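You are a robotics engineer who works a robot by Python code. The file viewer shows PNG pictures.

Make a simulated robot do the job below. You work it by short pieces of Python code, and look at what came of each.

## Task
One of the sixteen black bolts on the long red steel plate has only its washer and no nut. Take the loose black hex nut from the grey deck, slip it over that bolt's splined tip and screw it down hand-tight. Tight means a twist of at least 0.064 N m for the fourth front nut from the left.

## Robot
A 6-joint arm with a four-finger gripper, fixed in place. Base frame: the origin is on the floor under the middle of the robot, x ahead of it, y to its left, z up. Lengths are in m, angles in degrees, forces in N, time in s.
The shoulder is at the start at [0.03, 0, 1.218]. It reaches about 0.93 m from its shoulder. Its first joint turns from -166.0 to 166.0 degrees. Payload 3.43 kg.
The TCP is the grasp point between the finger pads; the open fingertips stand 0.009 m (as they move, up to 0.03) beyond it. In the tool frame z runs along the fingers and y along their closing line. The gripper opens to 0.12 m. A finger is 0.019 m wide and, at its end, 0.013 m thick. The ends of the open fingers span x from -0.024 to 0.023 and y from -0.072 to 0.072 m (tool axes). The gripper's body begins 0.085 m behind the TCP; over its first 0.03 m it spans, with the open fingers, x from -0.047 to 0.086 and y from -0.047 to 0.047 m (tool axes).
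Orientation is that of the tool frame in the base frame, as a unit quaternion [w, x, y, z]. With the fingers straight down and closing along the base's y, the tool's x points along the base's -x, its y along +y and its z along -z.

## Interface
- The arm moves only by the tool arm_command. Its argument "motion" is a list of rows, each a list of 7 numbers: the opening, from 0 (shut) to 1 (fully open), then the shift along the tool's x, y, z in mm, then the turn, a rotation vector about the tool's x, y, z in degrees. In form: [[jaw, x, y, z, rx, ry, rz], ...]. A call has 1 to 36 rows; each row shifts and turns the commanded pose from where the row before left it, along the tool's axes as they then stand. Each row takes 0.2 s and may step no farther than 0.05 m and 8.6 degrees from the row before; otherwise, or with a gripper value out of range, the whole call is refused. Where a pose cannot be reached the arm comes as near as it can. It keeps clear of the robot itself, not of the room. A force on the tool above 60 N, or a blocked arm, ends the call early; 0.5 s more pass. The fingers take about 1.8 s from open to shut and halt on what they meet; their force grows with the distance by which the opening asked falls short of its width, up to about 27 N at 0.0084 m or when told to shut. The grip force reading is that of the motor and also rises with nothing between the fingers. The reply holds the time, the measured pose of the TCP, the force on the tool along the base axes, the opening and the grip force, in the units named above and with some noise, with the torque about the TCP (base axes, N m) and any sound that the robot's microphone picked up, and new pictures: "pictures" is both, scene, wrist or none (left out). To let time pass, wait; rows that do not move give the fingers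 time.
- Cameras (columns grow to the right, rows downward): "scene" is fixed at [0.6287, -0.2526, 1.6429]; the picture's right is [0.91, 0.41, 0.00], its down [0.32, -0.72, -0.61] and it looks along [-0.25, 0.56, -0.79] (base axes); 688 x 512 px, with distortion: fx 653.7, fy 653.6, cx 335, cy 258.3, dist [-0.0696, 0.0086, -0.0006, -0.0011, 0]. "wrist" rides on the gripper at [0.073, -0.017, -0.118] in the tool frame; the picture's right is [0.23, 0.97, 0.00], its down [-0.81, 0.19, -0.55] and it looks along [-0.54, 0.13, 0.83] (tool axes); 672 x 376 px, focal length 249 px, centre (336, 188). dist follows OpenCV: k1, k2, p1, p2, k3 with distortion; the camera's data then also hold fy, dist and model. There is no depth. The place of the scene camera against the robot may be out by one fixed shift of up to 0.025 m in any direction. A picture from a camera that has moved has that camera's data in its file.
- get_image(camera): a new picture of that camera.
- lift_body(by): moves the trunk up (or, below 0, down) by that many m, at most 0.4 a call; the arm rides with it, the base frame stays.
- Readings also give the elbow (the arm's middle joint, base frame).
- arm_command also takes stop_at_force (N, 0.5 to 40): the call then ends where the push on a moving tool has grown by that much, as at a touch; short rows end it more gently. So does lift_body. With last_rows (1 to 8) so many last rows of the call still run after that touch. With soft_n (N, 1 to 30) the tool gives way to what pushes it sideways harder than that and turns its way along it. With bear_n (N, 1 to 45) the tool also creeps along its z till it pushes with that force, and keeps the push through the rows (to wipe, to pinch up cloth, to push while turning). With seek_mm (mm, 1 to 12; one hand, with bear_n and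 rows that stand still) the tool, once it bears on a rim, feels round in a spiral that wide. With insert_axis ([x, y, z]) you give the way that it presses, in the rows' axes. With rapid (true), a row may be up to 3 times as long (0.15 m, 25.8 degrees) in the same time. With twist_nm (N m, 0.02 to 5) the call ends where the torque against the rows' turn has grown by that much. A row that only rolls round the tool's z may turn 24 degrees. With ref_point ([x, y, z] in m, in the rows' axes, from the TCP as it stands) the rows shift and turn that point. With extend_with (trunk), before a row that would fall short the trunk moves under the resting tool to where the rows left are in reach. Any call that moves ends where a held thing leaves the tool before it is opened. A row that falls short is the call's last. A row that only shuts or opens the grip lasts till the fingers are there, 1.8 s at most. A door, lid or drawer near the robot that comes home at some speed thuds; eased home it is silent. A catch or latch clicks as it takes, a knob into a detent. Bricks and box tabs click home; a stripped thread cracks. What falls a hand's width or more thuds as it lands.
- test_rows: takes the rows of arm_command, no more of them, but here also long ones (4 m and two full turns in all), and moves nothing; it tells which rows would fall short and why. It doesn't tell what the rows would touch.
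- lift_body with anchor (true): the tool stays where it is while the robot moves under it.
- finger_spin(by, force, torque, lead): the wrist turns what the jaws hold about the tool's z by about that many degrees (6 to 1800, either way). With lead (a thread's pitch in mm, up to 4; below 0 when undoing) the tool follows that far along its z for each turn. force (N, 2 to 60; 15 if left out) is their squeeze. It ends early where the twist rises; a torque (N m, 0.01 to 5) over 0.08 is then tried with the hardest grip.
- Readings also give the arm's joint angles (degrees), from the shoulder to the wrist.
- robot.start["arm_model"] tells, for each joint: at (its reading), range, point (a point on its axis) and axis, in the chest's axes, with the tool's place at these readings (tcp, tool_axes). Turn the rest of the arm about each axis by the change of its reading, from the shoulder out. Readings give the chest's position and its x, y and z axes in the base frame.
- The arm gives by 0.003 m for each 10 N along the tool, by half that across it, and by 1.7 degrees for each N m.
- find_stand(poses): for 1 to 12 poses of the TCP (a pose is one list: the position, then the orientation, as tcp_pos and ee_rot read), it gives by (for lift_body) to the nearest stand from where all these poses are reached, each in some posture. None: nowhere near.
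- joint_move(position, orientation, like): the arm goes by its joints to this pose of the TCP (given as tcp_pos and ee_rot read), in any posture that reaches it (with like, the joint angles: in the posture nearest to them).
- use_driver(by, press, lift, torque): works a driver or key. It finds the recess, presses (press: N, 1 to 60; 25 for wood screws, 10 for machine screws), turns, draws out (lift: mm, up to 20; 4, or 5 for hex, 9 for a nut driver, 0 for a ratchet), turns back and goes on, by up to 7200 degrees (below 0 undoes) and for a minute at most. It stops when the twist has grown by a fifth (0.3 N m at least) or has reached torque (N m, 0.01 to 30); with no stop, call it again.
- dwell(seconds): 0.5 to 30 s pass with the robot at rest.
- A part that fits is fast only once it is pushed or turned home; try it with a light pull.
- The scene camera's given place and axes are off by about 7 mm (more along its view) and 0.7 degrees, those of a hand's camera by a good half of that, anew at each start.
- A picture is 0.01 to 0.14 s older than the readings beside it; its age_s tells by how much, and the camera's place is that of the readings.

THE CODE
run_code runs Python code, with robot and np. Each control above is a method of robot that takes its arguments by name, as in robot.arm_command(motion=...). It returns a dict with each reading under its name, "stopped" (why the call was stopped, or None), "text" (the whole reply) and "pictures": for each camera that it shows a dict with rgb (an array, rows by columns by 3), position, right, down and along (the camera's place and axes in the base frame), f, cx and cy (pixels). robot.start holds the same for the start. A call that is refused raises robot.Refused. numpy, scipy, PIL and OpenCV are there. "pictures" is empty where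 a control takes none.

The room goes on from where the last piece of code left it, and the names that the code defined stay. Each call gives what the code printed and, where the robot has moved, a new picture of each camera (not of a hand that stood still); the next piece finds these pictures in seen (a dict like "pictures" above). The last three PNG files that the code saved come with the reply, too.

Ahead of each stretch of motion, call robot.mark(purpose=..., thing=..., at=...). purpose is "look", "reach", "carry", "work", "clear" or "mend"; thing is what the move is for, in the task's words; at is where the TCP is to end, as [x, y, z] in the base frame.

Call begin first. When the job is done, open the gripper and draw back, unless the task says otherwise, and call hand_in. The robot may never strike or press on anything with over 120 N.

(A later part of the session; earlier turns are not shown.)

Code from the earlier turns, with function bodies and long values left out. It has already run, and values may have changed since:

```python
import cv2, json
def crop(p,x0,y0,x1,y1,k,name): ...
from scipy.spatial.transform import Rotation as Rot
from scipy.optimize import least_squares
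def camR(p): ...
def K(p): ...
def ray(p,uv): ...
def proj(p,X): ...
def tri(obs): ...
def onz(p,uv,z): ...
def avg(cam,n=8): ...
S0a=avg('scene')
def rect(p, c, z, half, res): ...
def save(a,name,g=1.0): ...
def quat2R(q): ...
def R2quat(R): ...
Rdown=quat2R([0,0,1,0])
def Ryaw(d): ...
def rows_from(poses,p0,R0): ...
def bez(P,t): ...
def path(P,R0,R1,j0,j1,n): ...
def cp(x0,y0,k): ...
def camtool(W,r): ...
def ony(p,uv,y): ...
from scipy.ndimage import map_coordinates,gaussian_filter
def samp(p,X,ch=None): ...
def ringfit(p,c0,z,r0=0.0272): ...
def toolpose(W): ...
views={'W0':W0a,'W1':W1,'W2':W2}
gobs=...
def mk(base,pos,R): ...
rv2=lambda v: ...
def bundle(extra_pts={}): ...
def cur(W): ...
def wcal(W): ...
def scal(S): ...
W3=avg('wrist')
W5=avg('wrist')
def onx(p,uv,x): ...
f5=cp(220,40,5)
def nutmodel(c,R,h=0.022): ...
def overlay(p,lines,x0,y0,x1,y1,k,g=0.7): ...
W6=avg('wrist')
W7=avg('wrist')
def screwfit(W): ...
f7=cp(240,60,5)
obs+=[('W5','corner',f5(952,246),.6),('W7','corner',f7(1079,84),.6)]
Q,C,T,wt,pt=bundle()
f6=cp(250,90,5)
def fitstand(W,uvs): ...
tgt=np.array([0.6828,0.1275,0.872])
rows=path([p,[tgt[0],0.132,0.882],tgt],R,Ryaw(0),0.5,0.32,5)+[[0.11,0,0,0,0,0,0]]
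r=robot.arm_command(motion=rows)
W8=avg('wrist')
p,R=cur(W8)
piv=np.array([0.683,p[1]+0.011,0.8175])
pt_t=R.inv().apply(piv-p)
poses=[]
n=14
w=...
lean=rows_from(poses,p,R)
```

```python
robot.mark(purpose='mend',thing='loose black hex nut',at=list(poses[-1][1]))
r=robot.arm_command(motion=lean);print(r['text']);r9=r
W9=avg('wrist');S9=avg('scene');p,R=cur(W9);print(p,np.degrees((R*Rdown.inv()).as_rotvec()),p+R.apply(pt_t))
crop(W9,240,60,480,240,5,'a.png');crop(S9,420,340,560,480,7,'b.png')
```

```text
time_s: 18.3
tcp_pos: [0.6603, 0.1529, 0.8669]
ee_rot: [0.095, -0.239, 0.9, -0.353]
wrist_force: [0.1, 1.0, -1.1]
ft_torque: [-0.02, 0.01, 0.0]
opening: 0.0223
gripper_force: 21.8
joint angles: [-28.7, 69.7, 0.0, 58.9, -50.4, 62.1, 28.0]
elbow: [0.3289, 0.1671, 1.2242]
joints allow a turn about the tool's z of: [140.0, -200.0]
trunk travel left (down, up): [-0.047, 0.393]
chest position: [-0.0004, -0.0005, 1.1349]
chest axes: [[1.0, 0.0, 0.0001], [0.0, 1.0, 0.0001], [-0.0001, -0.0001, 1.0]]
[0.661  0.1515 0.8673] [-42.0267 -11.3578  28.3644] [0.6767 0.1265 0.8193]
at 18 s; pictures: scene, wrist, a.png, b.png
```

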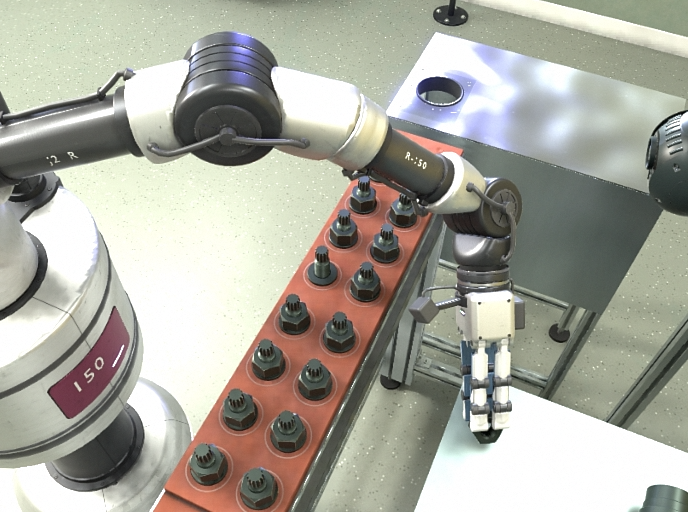

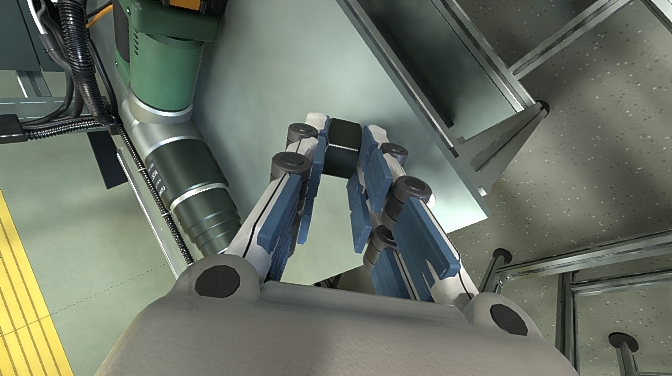

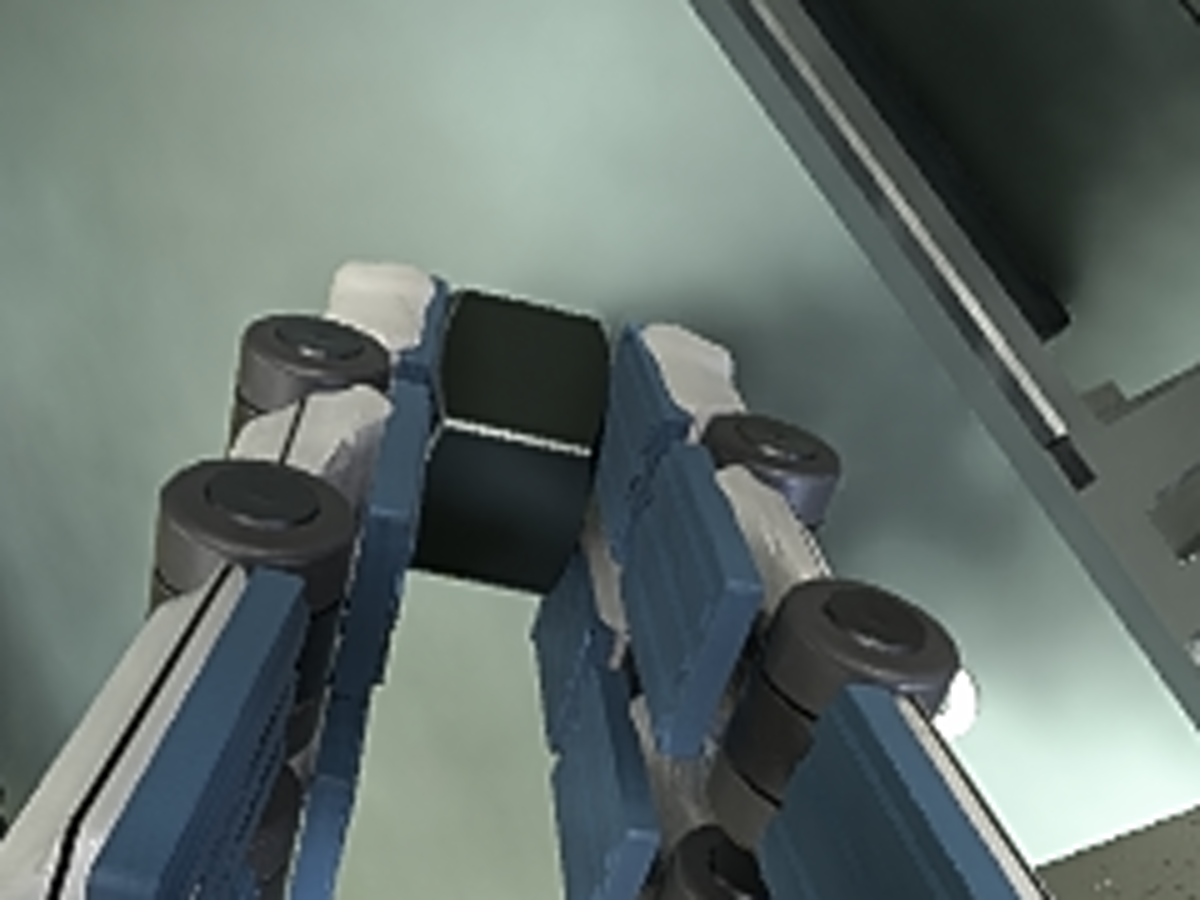

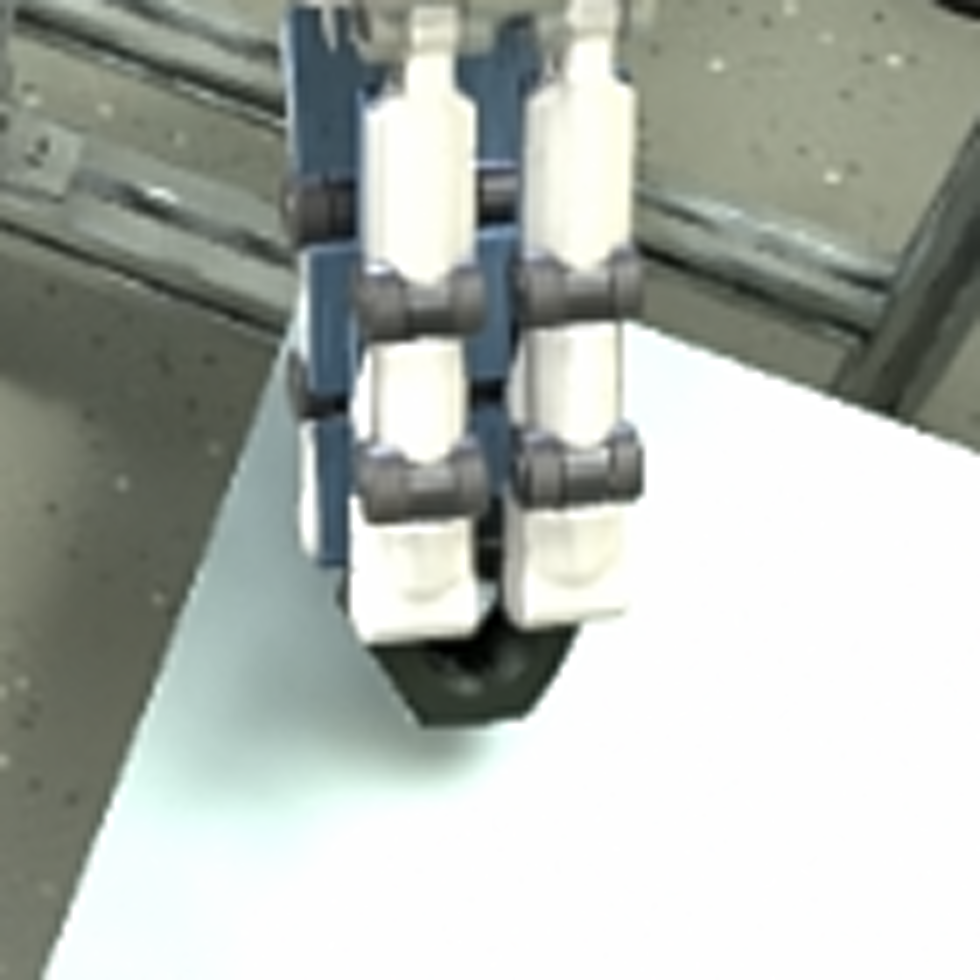

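```python
p,R=cur(W9);d=np.array([np.cos(np.radians(120)),np.sin(np.radians(120)),0]);Z=np.array([0,0,1.])
poses=[(0.2,p+Z*0.0001,R),(0.25,p+Z*0.0004,R),(0.3,p+Z*0.001,R),(0.32,p+Z*0.002+d*0.002,R),(0.32,p+Z*0.002+d*0.007,R),(0.32,p+Z*0.002+d*0.013,R),(0.32,p+Z*0.003+d*0.020,R),(0.32,p+Z*0.006+d*0.025,R)]
rows=rows_from(poses,p,R);pe=poses[-1][1]
tgt=np.array([0.670,0.138,0.897])
rr=path([pe,pe+Z*0.04+d*0.005,tgt+Z*0.012+d*0.01,tgt],R,Ryaw(30),0.32,0.5,14)
rows+=rr
t=robot.test_rows(motion=rows)['text'];print(t,np.linalg.norm(np.array(rows)[:,4:],axis=1).max());assert 'every' in t
robot.mark(purpose='mend',thing='loose black hex nut',at=list(tgt))
r=robot.arm_command(motion=rows);print(r['text']);r10=r
W10=avg('wrist');S10=avg('scene');p,R=cur(W10);print(p,np.degrees((R*Rdown.inv()).as_rotvec()))
crop(W10,240,60,480,240,5,'a.png');save(rect(wcal(W10),p,0.8395,0.04,0.00008),'b.png',0.6)
```

```text
every row is in reach 4.79141700149635
time_s: 23.2
tcp_pos: [0.669, 0.1389, 0.8964]
ee_rot: [0.002, -0.26, 0.966, -0.002]
wrist_force: [0.9, 0.2, -1.3]
ft_torque: [-0.04, -0.03, 0.0]
opening: 0.0602
gripper_force: 0.0
joint angles: [-12.3, 66.6, 0.0, 47.1, -0.2, 66.0, -17.7]
elbow: [0.3606, 0.0725, 1.2429]
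joints allow a turn about the tool's z of: [190.0, -150.0]
trunk travel left (down, up): [-0.047, 0.393]
chest position: [-0.0002, -0.0002, 1.1349]
chest axes: [[1.0, 0.0, -0.0001], [0.0, 1.0, -0.0002], [0.0001, 0.0002, 1.0]]
[0.669  0.1377 0.896 ] [-0.317  -0.2398 30.1209]
at 23 s; pictures: scene, wrist, a.png, b.png
```

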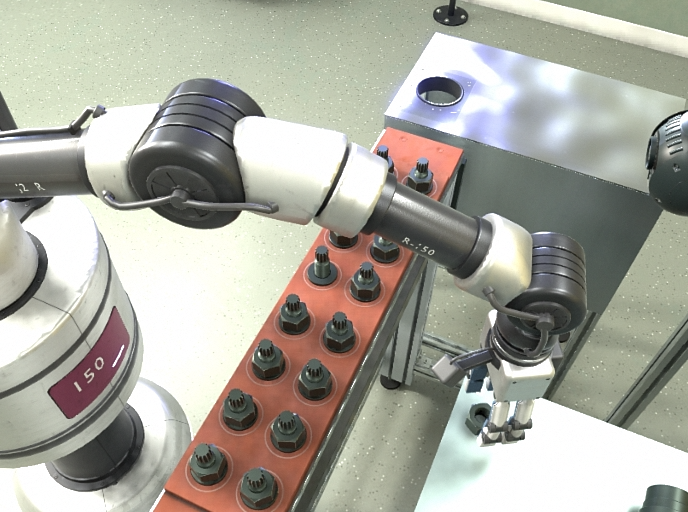

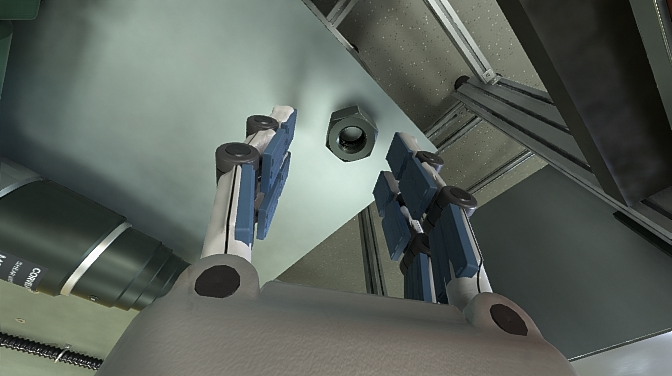

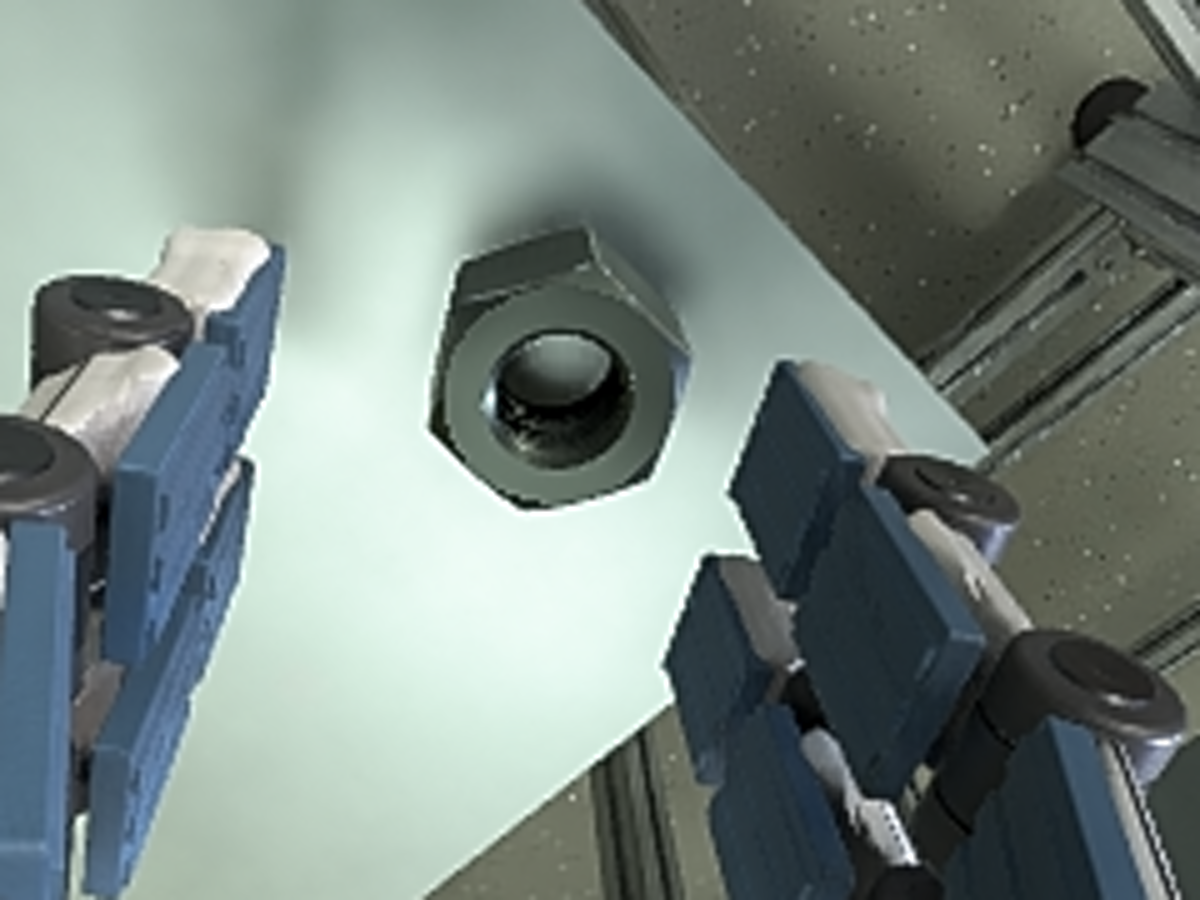

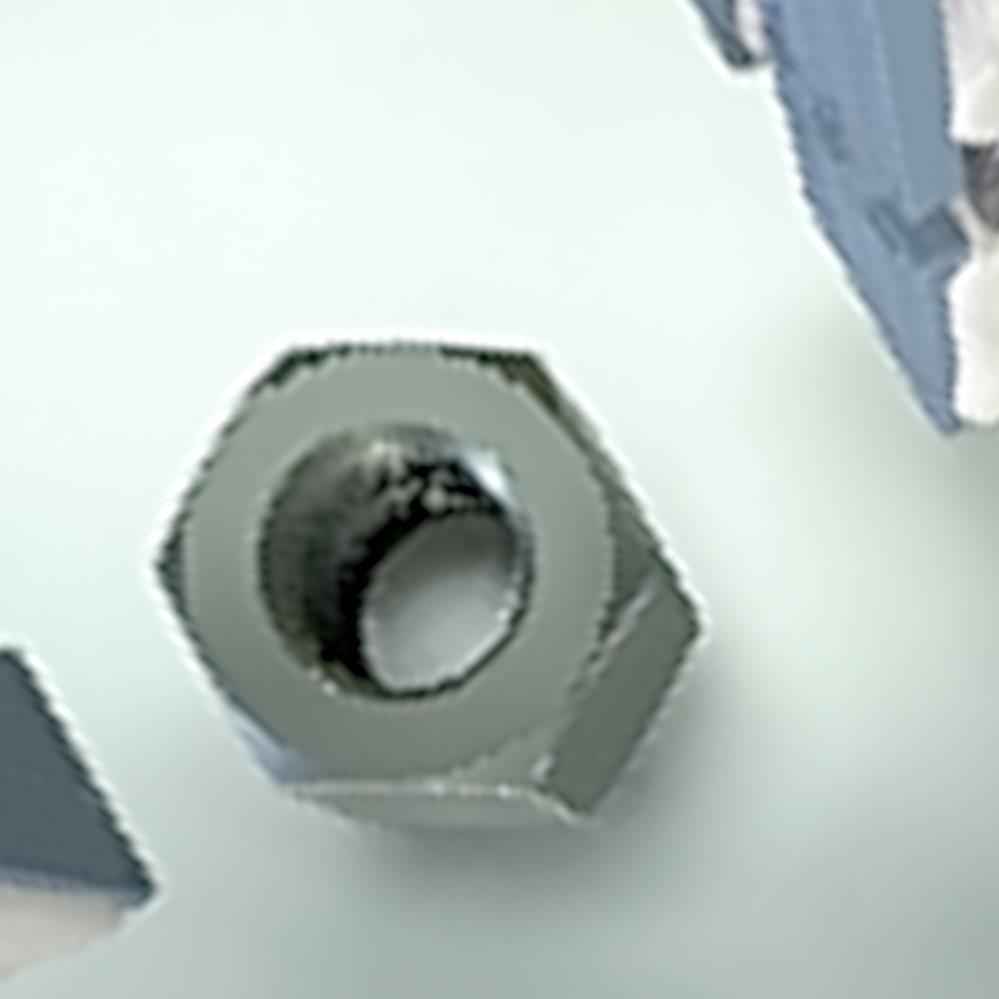

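```python
p,R=cur(W10)
tgt=np.array([0.6640,0.1458,0.8487])
rows=path([p,[tgt[0],tgt[1],0.885],tgt],R,Ryaw(29.6),0.5,0.45,7)
robot.mark(purpose='mend',thing='loose black hex nut',at=list(tgt))
r=robot.arm_command(motion=rows);print(r['text'])
W11=avg('wrist');p,R=cur(W11);print(p,np.degrees((R*Rdown.inv()).as_rotvec()))
def trect(W,z,half=0.04,res=0.00008):
    # view in tool axes as if yaw 0: up = -x tool, left = +y tool
    q=mk(W,Rdown.apply(wt['position']),Rdown.as_matrix()@camR(wt));im=rect(q,[0,0],-z,half,res)
    im=(255*(np.clip(im,0,255)/255)**0.6).astype(np.uint8);n=im.shape[0]
    for rr in(0.011,0.018): cv2.circle(im,(n//2,n//2),int(rr/res),(255,0,0),1,cv2.LINE_AA)
    cv2.drawMarker(im,(n//2,n//2),(255,0,0));return im
save(trect(W11,p[2]-0.8395),'a.png')
```

```text
time_s: 25.0
tcp_pos: [0.6637, 0.1483, 0.8507]
ee_rot: [0.0, -0.258, 0.966, 0.002]
wrist_force: [-0.2, -0.4, 1.2]
ft_torque: [0.02, 0.01, -0.01]
opening: 0.0544
gripper_force: 0.1
joint angles: [-13.0, 70.3, 0.0, 47.8, 0.2, 61.8, -16.9]
elbow: [0.3682, 0.0792, 1.2191]
joints allow a turn about the tool's z of: [190.0, -150.0]
trunk travel left (down, up): [-0.047, 0.393]
chest position: [-0.0004, -0.0004, 1.1349]
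chest axes: [[1.0, 0.0, 0.0001], [0.0, 1.0, 0.0], [-0.0001, 0.0, 1.0]]
[0.6636 0.1477 0.8502] [ 0.1716 -0.0682 29.8551]
at 25 s; pictures: scene, wrist, a.png
```

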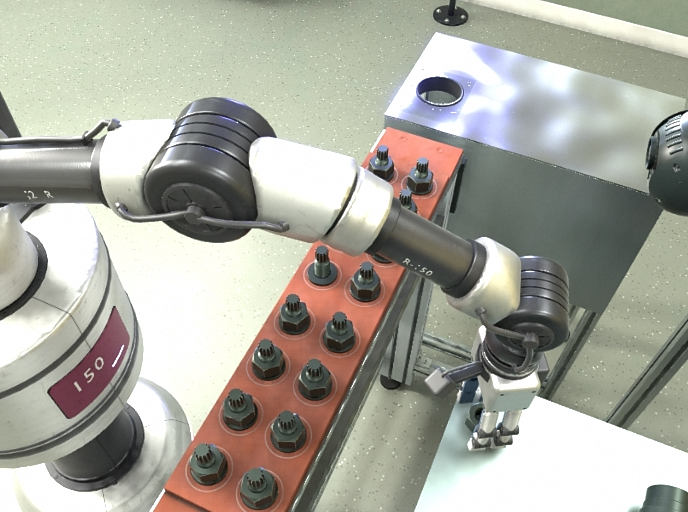

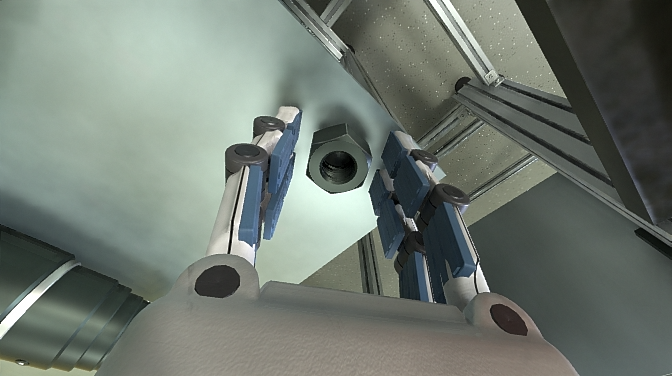

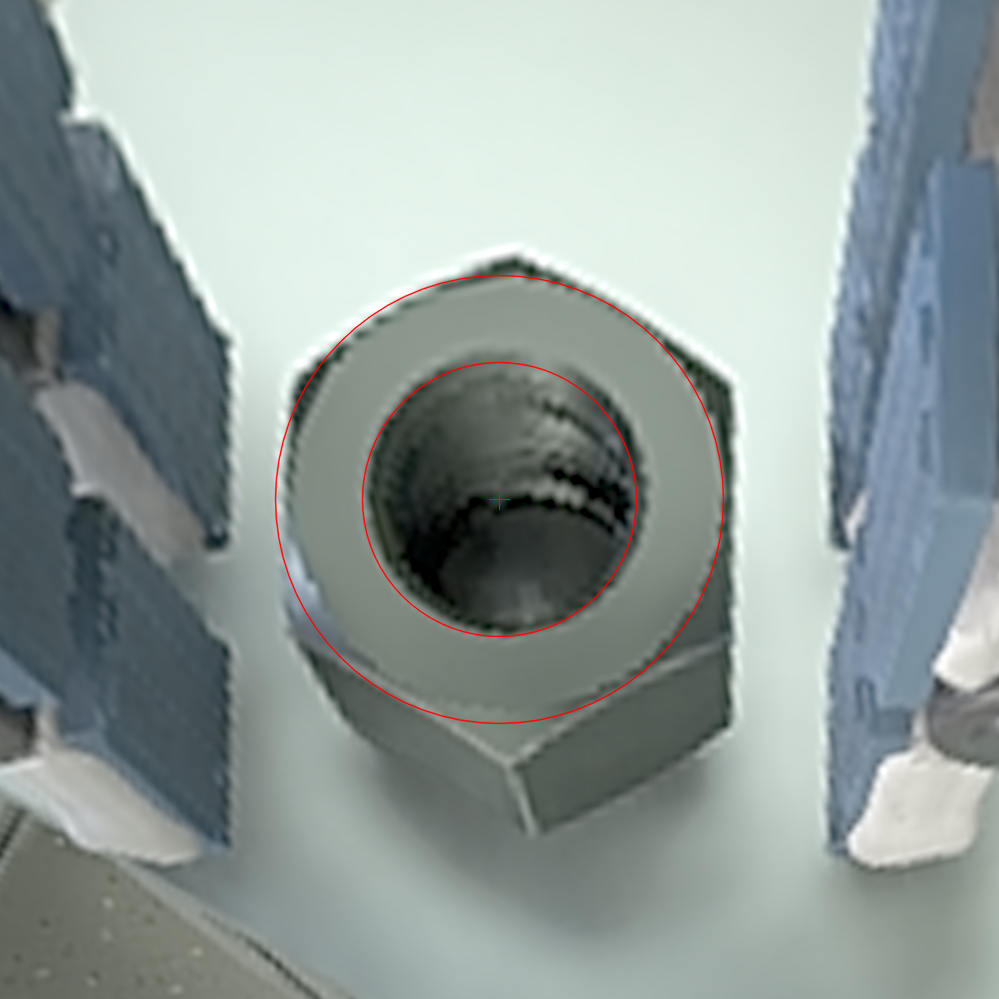

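```python
JG=0.225
r=robot.arm_command(motion=[[0.38,0,-0.7,1.5,0,0,0],[JG,0,0,0,0,0,0],[JG,0,0,0,0,0,0]]);print(r['text'])
W12=avg('wrist');p12,R=cur(W12);print(p12)
robot.mark(purpose='carry',thing='loose black hex nut',at=list(p12+[0,0,0.015]))
r=robot.arm_command(motion=[[JG,0,0,-z,0,0,0] for z in(2,4,5,3,1)]);print(r['text'])
W13=avg('wrist')
r=robot.dwell(seconds=2);print(r['text'])
W14=avg('wrist')
zt=p12[2]-0.8395
save(np.hstack([trect(W,zt,0.03,0.0001) for W in(W12,W13,W14)]),'a.png')
```

```text
time_s: 26.1
tcp_pos: [0.6649, 0.1458, 0.8505]
ee_rot: [0.0, -0.254, 0.967, 0.0]
wrist_force: [-0.1, 0.0, 4.0]
mean force: [0.02, -0.51, 4.04]
ft_torque: [-0.07, 0.06, 0.01]
opening: 0.0355
gripper_force: 22.2
joint angles: [-13.0, 70.5, 0.0, 47.5, 0.1, 61.9, -16.4]
elbow: [0.3666, 0.0794, 1.217]
joints allow a turn about the tool's z of: [190.0, -150.0]
trunk travel left (down, up): [-0.047, 0.393]
chest position: [-0.0006, -0.0005, 1.1349]
chest axes: [[1.0, 0.0, 0.0003], [0.0, 1.0, 0.0001], [-0.0003, -0.0001, 1.0]]
[0.6645 0.1462 0.8493]
time_s: 27.5
tcp_pos: [0.6647, 0.145, 0.8634]
ee_rot: [0.0, -0.253, 0.967, 0.002]
wrist_force: [-0.2, -0.3, -1.2]
ft_torque: [0.0, 0.02, 0.01]
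opening: 0.0355
gripper_force: 22.3
joint angles: [-12.9, 69.1, 0.0, 48.0, 0.2, 62.8, -16.5]
elbow: [0.365, 0.078, 1.2269]
joints allow a turn about the tool's z of: [190.0, -150.0]
trunk travel left (down, up): [-0.047, 0.393]
chest position: [-0.0002, -0.0004, 1.1349]
chest axes: [[1.0, 0.0, -0.0001], [0.0, 1.0, 0.0], [0.0001, 0.0, 1.0]]
time_s: 29.5
tcp_pos: [0.6647, 0.145, 0.8637]
ee_rot: [0.0, -0.253, 0.967, 0.002]
wrist_force: [0.0, -0.2, -2.0]
mean force: [-0.09, -0.14, -1.19]
ft_torque: [-0.02, -0.02, 0.0]
opening: 0.0355
gripper_force: 22.7
joint angles: [-12.9, 69.1, 0.0, 48.0, 0.2, 62.8, -16.5]
elbow: [0.365, 0.078, 1.2269]
trunk travel left (down, up): [-0.047, 0.393]
chest position: [-0.0002, -0.0004, 1.1349]
chest axes: [[1.0, 0.0, -0.0001], [0.0, 1.0, 0.0], [0.0001, 0.0, 1.0]]
at 30 s; pictures: scene, wrist, a.png
```

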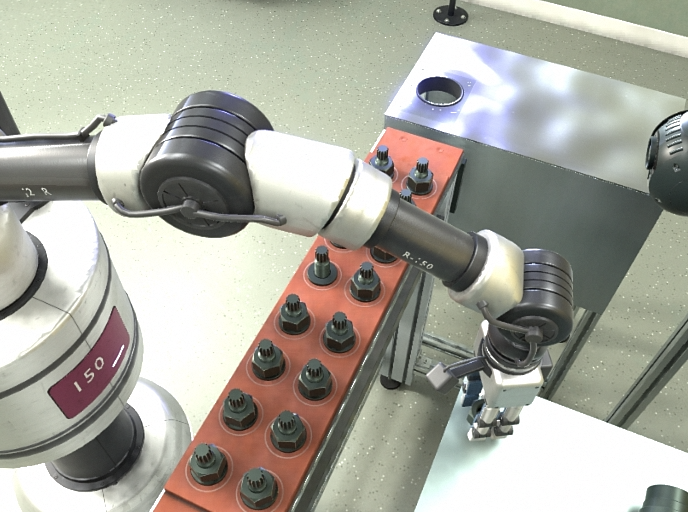

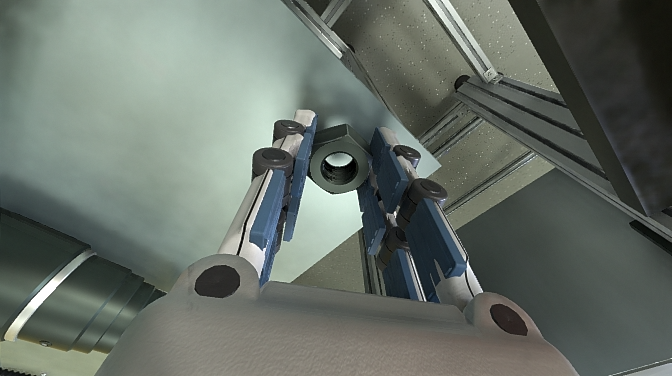

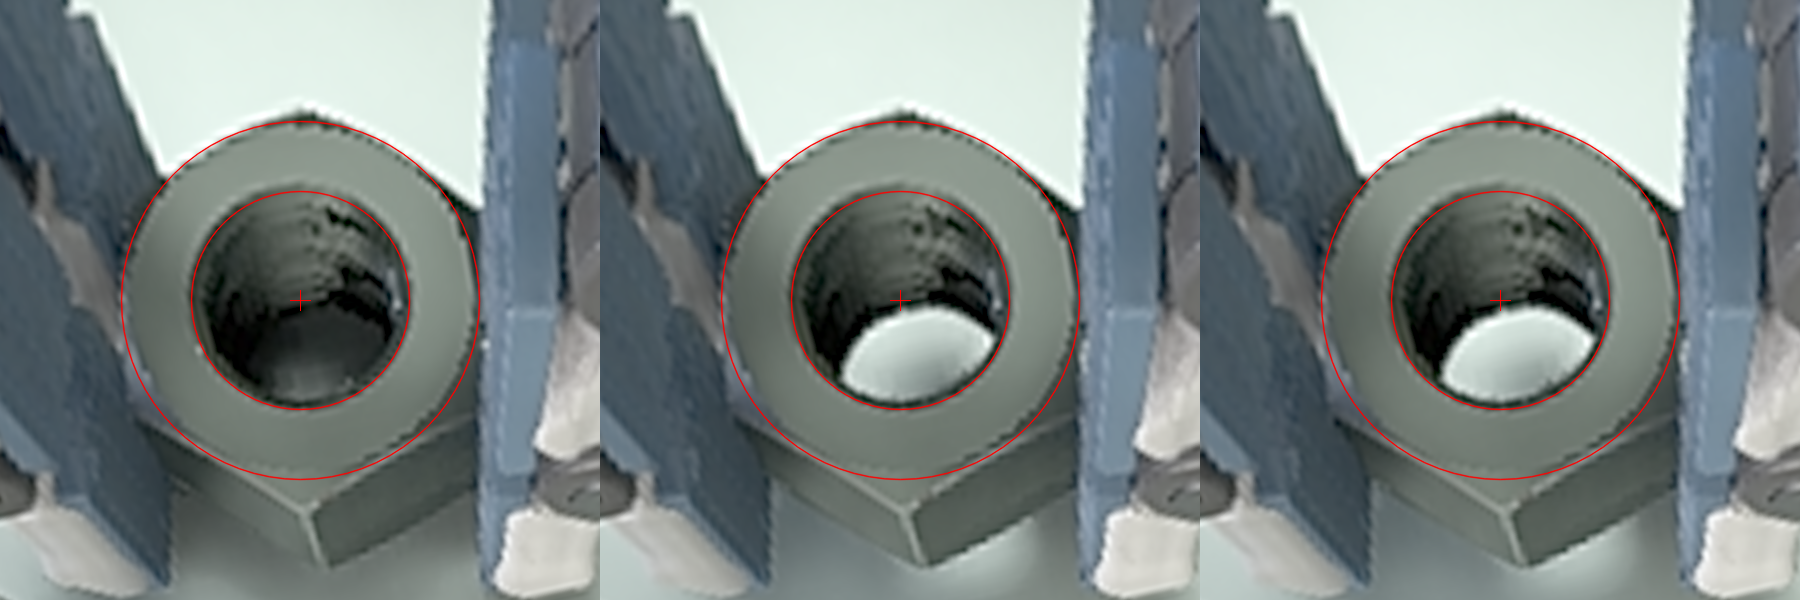

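```python
p,R=cur(W14)
tgt=np.array([0.406,0.253,0.998])
rows=path([p,p+[0.004,-0.002,0.10],[0.65,0.15,1.04],[0.45,0.238,1.05],tgt],R,Ryaw(30),JG,JG,25)
t=robot.test_rows(motion=rows)['text'];print(t,np.abs(np.linalg.norm(np.array(rows)[:,1:4],axis=1)).max())
assert 'every row' in t
robot.mark(purpose='carry',thing='loose black hex nut',at=[0.3888,0.2472,0.94])
r=robot.arm_command(motion=rows);print(r['text']);r15=r
S15=avg('scene');W15=avg('wrist');p,R=cur(W15);print(p,np.degrees((R*Rdown.inv()).as_rotvec()))
crop(W15,220,40,460,220,5,'a.png')
crop(S15,240,100,420,320,5,'b.png')
save(rect(wcal(W15),[0.3888,0.2472],0.9234,0.04,0.00008),'c.png',0.6)
```

```text
every row is in reach 24.45727636698478
time_s: 35.0
tcp_pos: [0.4079, 0.254, 0.9993]
ee_rot: [-0.003, -0.257, 0.966, 0.001]
wrist_force: [-0.2, 1.2, -1.4]
ft_torque: [-0.03, -0.03, 0.05]
opening: 0.0355
gripper_force: 21.8
joint angles: [-33.9, 25.8, 0.0, 106.0, 0.3, 48.4, 3.9]
elbow: [0.1853, 0.106, 1.4364]
joints allow a turn about the tool's z of: [170.0, -170.0]
trunk travel left (down, up): [-0.047, 0.393]
chest position: [-0.0002, -0.0003, 1.1349]
chest axes: [[1.0, 0.0, -0.0001], [0.0, 1.0, -0.0001], [0.0001, 0.0001, 1.0]]
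[0.4055 0.2539 0.9988] [ 0.0898  0.3972 29.8303]
at 35 s; pictures: scene, wrist, a.png, b.png, c.png
```

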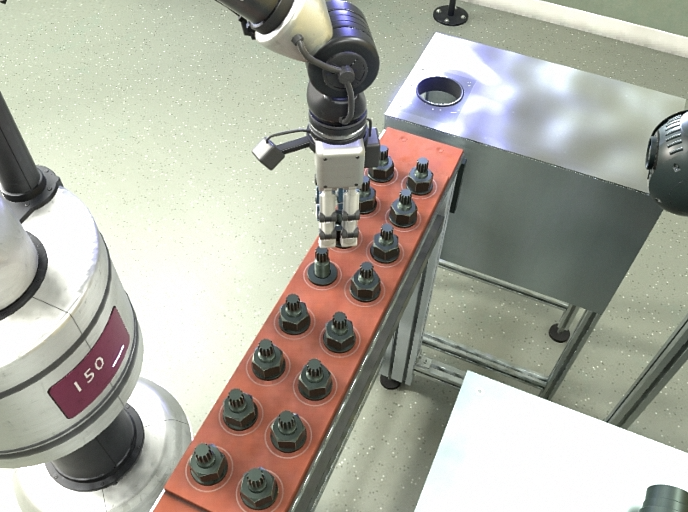

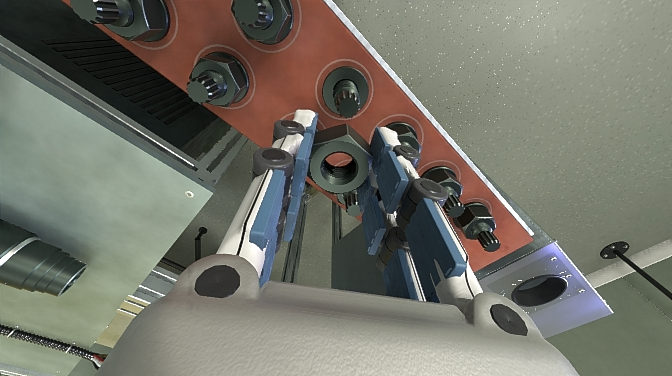

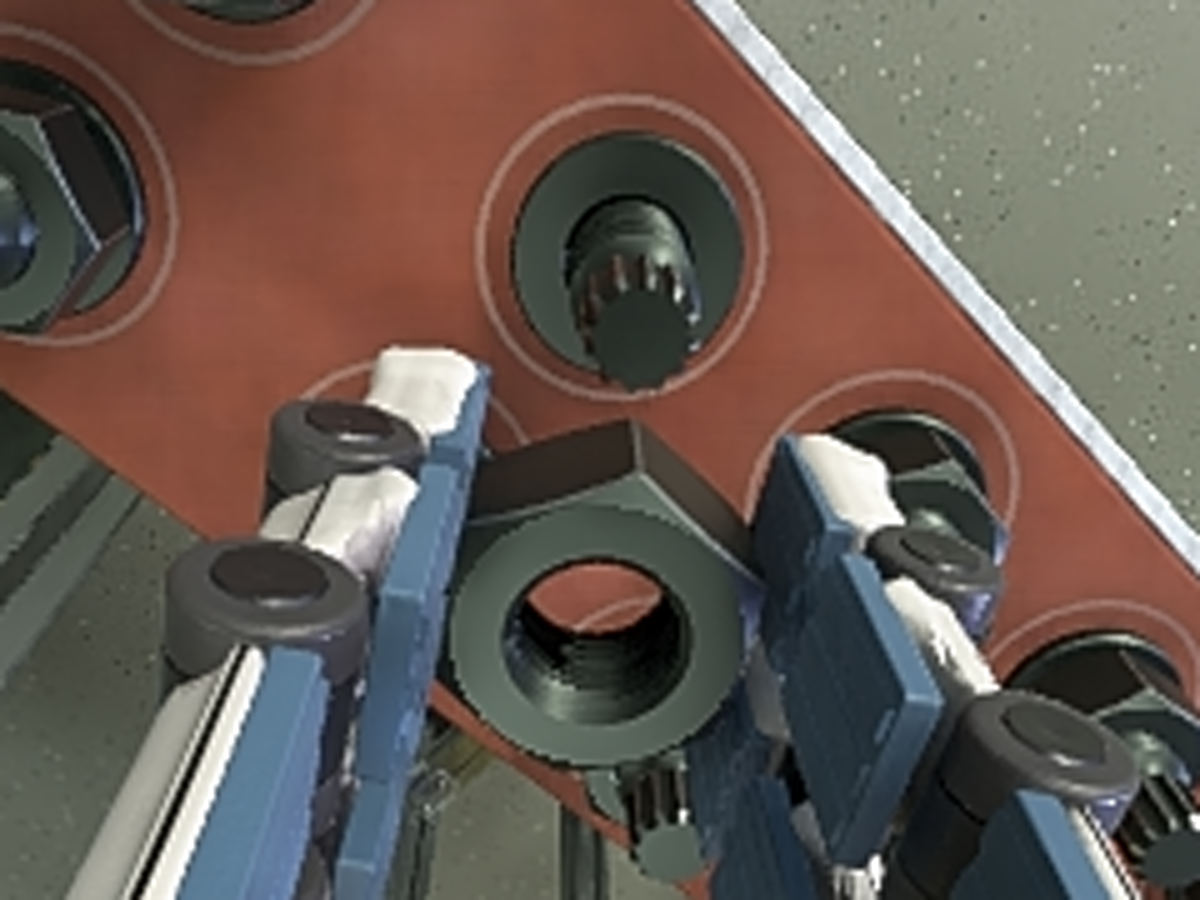

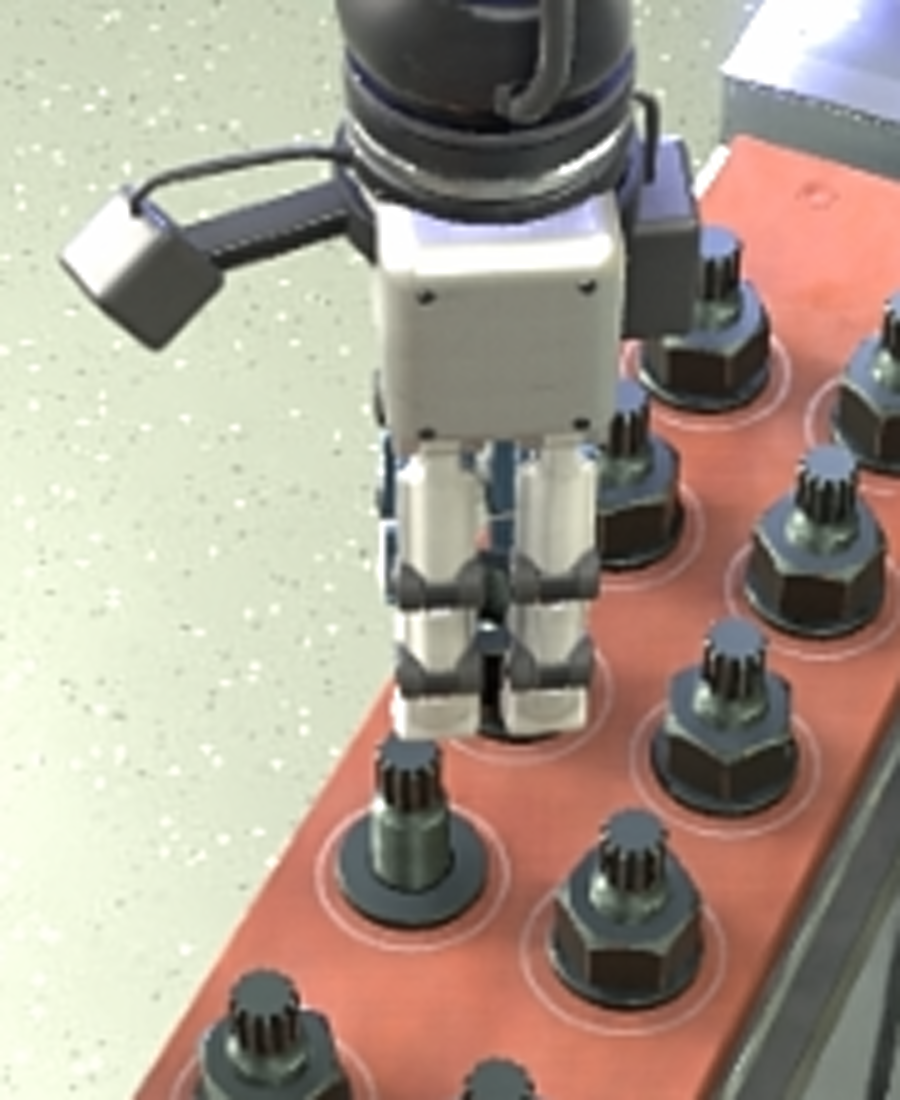

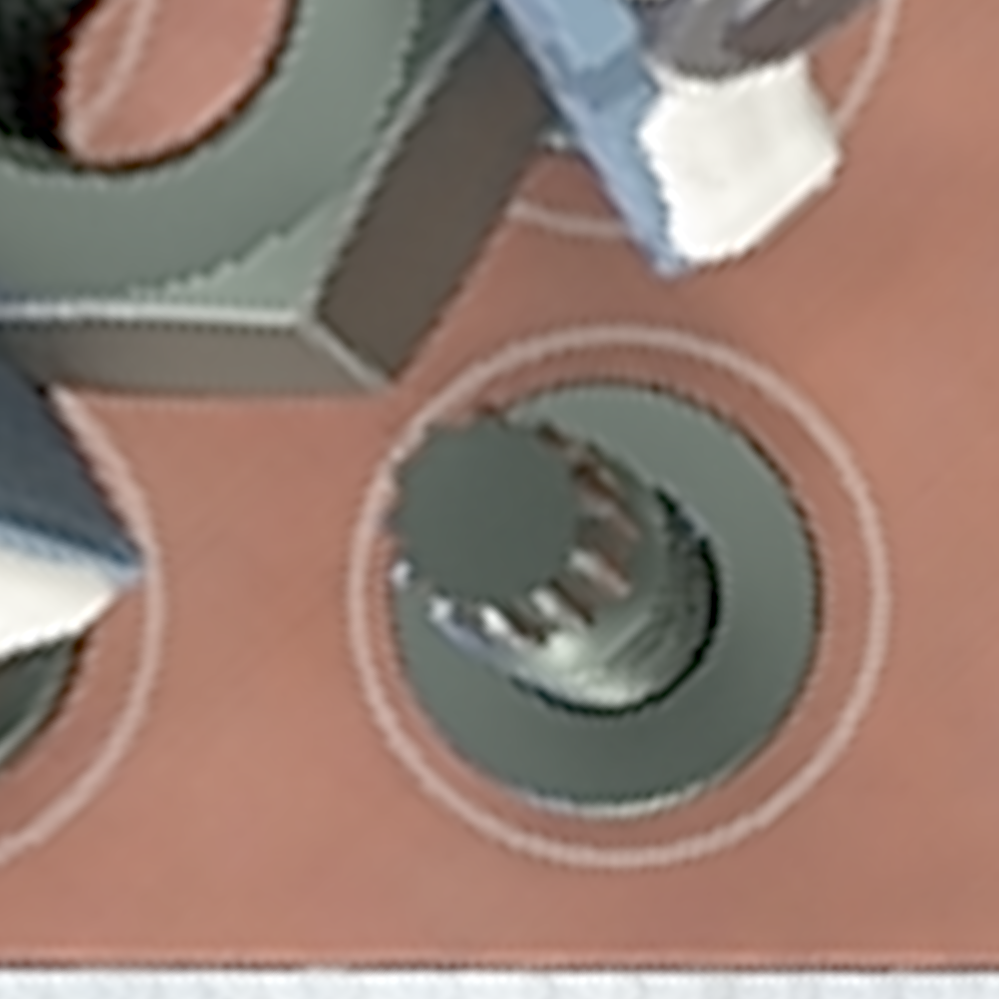

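```python
views['W15']=W15
f15=cp(220,40,5);fs15=cp(240,100,5)
for i,j in [(0,3),(0,4),(1,4),(0,2),(1,5)]:
    X=pt(Q,('ring',i,j));q,scv=ringfit(wcal(W15),X[:2],X[2],0.0272);print(i,j,X,q,scv)
    obs.append(('W15',('ring',i,j),proj(wcal(W15),[q[0],q[1],X[2]])[0],.3))
obs.append(('W15',('tip',0,3),proj(wcal(W15),[0.3882,0.2482,0.9234])[0],.3))
obs.append(('W15','screw',(189.5,194.5),.7))
gobs+=[('W15','g1',fs15(425,297)),('W15','g2',fs15(587,287)),('W15','g3',fs15(427,433)),('W15','g4',fs15(582,424))]
Q,C,T,wt,pt=bundle()
p,R=cur(W15)
tipT=T['W15'][1].T@(pt(Q,('tip',0,3))-T['W15'][0]);B=p+R.apply(tipT);print('bolt tip in the present readings',B)
B0=pt(Q,('tip',0,3));zp=Q['gz'][0]
th=np.linspace(0,2*np.pi,50)
circ=lambda c,r,z:np.c_[c[0]+r*np.cos(th),c[1]+r*np.sin(th),np.full(50,z)]
L=[circ(B0,.008,B0[2]),circ(B0,.011,zp+.004),circ(B0,.022,zp+.004),circ(B0,.011,zp+.032),circ(B0,.008,zp+.038)]
B1=pt(Q,('tip',1,3));L+=[circ(B1,.018,zp+.026),circ(B1,.011,zp+.026)]
save(overlay(scal(S0a),L,300,240,390,310,10),'a.png')
save(trect(W15,zt-0.0007,0.03,0.00007),'b.png')
```

```text
0 3 [0.3888 0.2472 0.8681] [0.3883 0.2475 0.027 ] 18.86721816784011
0 4 [0.3885 0.1581 0.8681] [0.3873 0.1587 0.0277] 7.23503403608016
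1 4 [0.4554 0.1579 0.8681] [0.4552 0.1585 0.027 ] 11.053344244422185
0 2 [0.389  0.323  0.8681] [0.3872 0.3231 0.0281] 9.919601374900994
1 5 [0.4552 0.0828 0.8681] [0.4543 0.0834 0.0271] 5.641395747942084
wp [-0.0035 -0.0011 -0.0006] +- [0.0006 0.0004 0.001 ]
wr [-0.0057 -0.0017  0.0073] +- [0.002  0.0019 0.0017]
sp [ 0.0031 -0.0079 -0.0161] +- [0.0018 0.0017 0.0022]
sr [ 0.0023 -0.005  -0.0007] +- [0.0023 0.0018 0.0018]
nut [0.7005 0.1281 0.8404] +- [0.0007 0.0003 0.0015]
screw [0.651  0.1887 0.8183] +- [0.0006 0.0005 0.0014]
corner [0.6261 0.2139 0.8169] +- [0.0007 0.001  0.0023]
gx [0.388  0.4552] +- [0.0006 0.0006]
gy [ 0.4734  0.3981  0.3233  0.2475  0.1582  0.0831  0.0081 -0.0666] +- [0.0011 0.0009 0.0007 0.0006 0.0005 0.0006 0.0006 0.0007]
gz [0.868  0.9235] +- [0.0013 0.0013]
gyaw [-0.0037] +- [0.0018]
g [-0.0001  0.0176 -0.0437 -0.1406 -0.0985] +- [0.0006 0.0001 0.001  0.0017 0.0017]
fz [0.0276 0.009 ] +- [0.0009 0.0007]
fx [-0.0002  0.014   0.0092] +- [0.0004 0.0002 0.0001]
fy [0.0003] +- [0.0003]
dW0 [-0.0002 -0.0001  0.0002 -0.      0.0002 -0.0004] +- [0.0003 0.0003 0.0004 0.0011 0.0012 0.0011]
dW1 [-0.0001  0.0002  0.0002 -0.0005  0.0005  0.0002] +- [0.0002 0.0003 0.0004 0.0011 0.001  0.0013]
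dW2 [ 0.0001  0.0004  0.0003  0.0008 -0.0004 -0.0003] +- [0.0002 0.0003 0.0004 0.0012 0.0012 0.0013]
dW3 [-0.0001  0.0003 -0.0002  0.     -0.0001 -0.0003] +- [0.0002 0.0003 0.0004 0.0014 0.0014 0.0013]
dW5 [-0.0003  0.0007  0.0001  0.001   0.0005  0.0001] +- [0.0003 0.0004 0.0004 0.0014 0.0013 0.0014]
dW6 [ 0.0001 -0.0004 -0.0002 -0.0004 -0.0001  0.0001] +- [0.0003 0.0003 0.0004 0.0014 0.0014 0.0014]
dW7 [ 0.0002 -0.001  -0.0002 -0.0007 -0.0003  0.0002] +- [0.0002 0.0003 0.0004 0.0014 0.0014 0.0014]
dW15 [ 0.0003 -0.0003 -0.0002  0.0005 -0.0006 -0.0005] +- [0.0004 0.0003 0.0003 0.0012 0.0012 0.0012]
rms 0.6701458890873383 2.8760289714930263 199
bolt tip in the present readings [0.3877 0.2478 0.9237]
at 35 s; pictures: a.png, b.png
```

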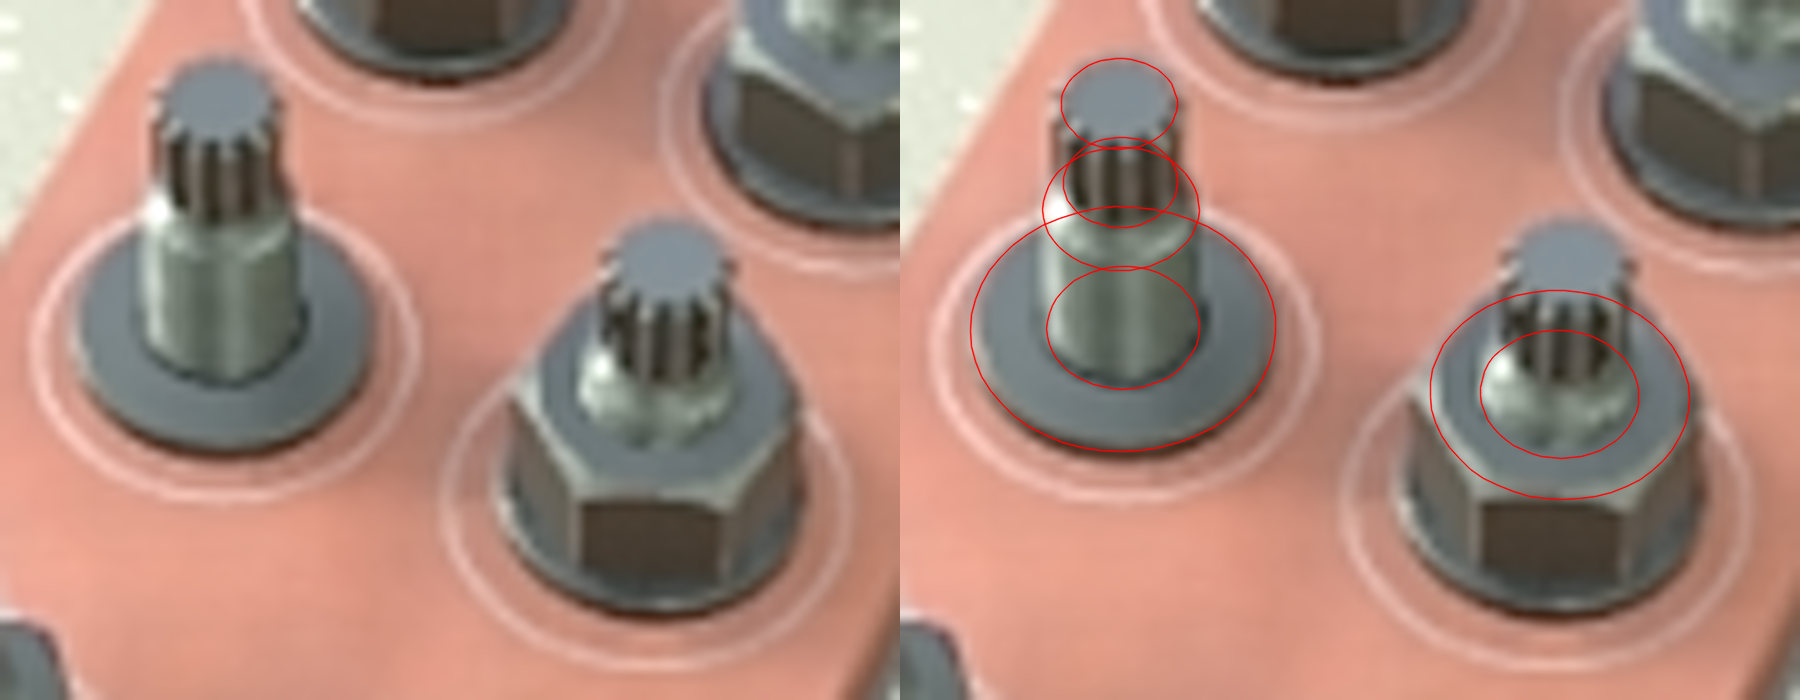

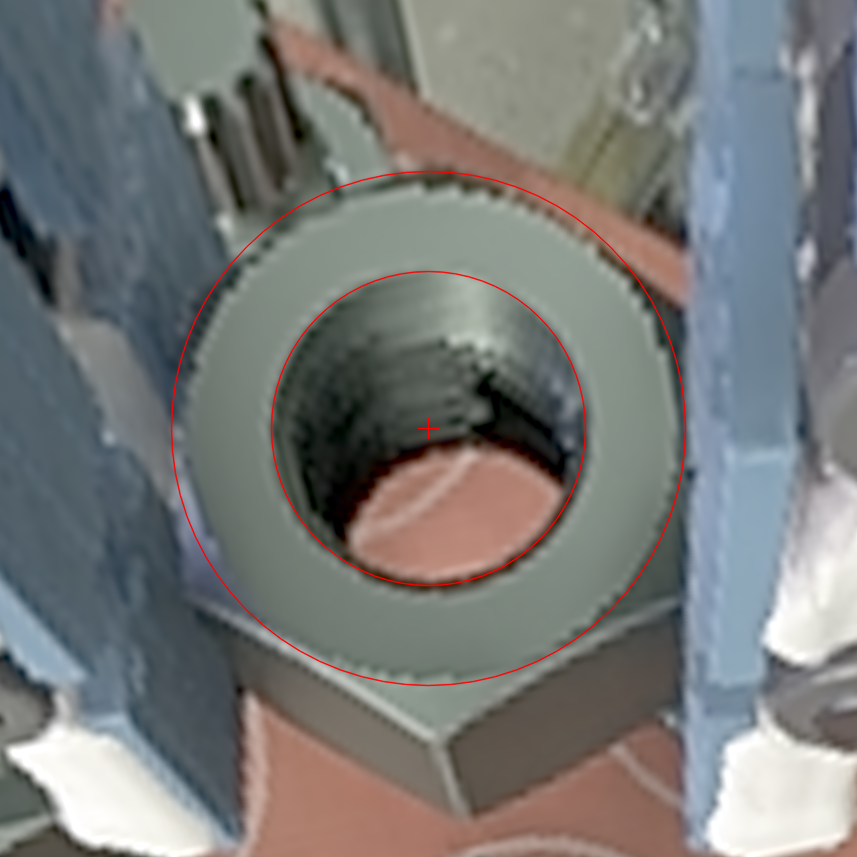

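```python
p,R=cur(W15)
tgt=np.array([B[0],B[1],0.9595])
rows=path([p,[B[0],B[1],0.985],tgt],R,Ryaw(30),JG,JG,7)
robot.mark(purpose='carry',thing='loose black hex nut',at=[B[0],B[1],0.933])
r=robot.arm_command(motion=rows);print(r['text'])
S16=avg('scene');W16=avg('wrist');p,R=cur(W16);print(p,np.degrees((R*Ryaw(30).inv()).as_rotvec()))
def locate(W,idx=[(0,3),(0,4),(1,4),(0,2)]):
    for i,j in idx:
        X=pt(Q,('ring',i,j));q,scv=ringfit(wcal(W),X[:2],X[2],0.0272);print(i,j,'ring off',np.round((q[:2]-X[:2])*1000,2),round(q[2],4),round(scv,1))
locate(W16)
L=[circ(B,.0085,B[2]),circ(B,.022,zp+.004),circ(B,.027,zp)]
save(overlay(wcal(W16),L,280,60,410,210,6),'a.png')
```

```text
time_s: 36.9
tcp_pos: [0.389, 0.2483, 0.9603]
ee_rot: [0.002, -0.262, 0.965, 0.001]
wrist_force: [0.3, 0.5, 0.0]
ft_torque: [0.0, -0.01, 0.02]
opening: 0.0355
gripper_force: 21.8
joint angles: [-34.5, 27.3, 0.0, 112.1, 0.2, 40.3, 4.0]
elbow: [0.1917, 0.1103, 1.4326]
joints allow a turn about the tool's z of: [160.0, -170.0]
trunk travel left (down, up): [-0.047, 0.393]
chest position: [-0.0002, -0.0004, 1.1349]
chest axes: [[1.0, 0.0, -0.0001], [0.0, 1.0, 0.0], [0.0001, 0.0, 1.0]]
[0.3893 0.2461 0.9604] [ 0.1124 -0.1211  0.2758]
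0 3 ring off [ 1.09 -1.6 ] 0.0269 9.5
0 4 ring off [ 0.59 -1.46] 0.0279 6.5
1 4 ring off [ 1.53 -1.46] 0.0272 10.2
0 2 ring off [-22.49  16.  ] -0.0001 20.9
at 37 s; pictures: scene, wrist, a.png
```

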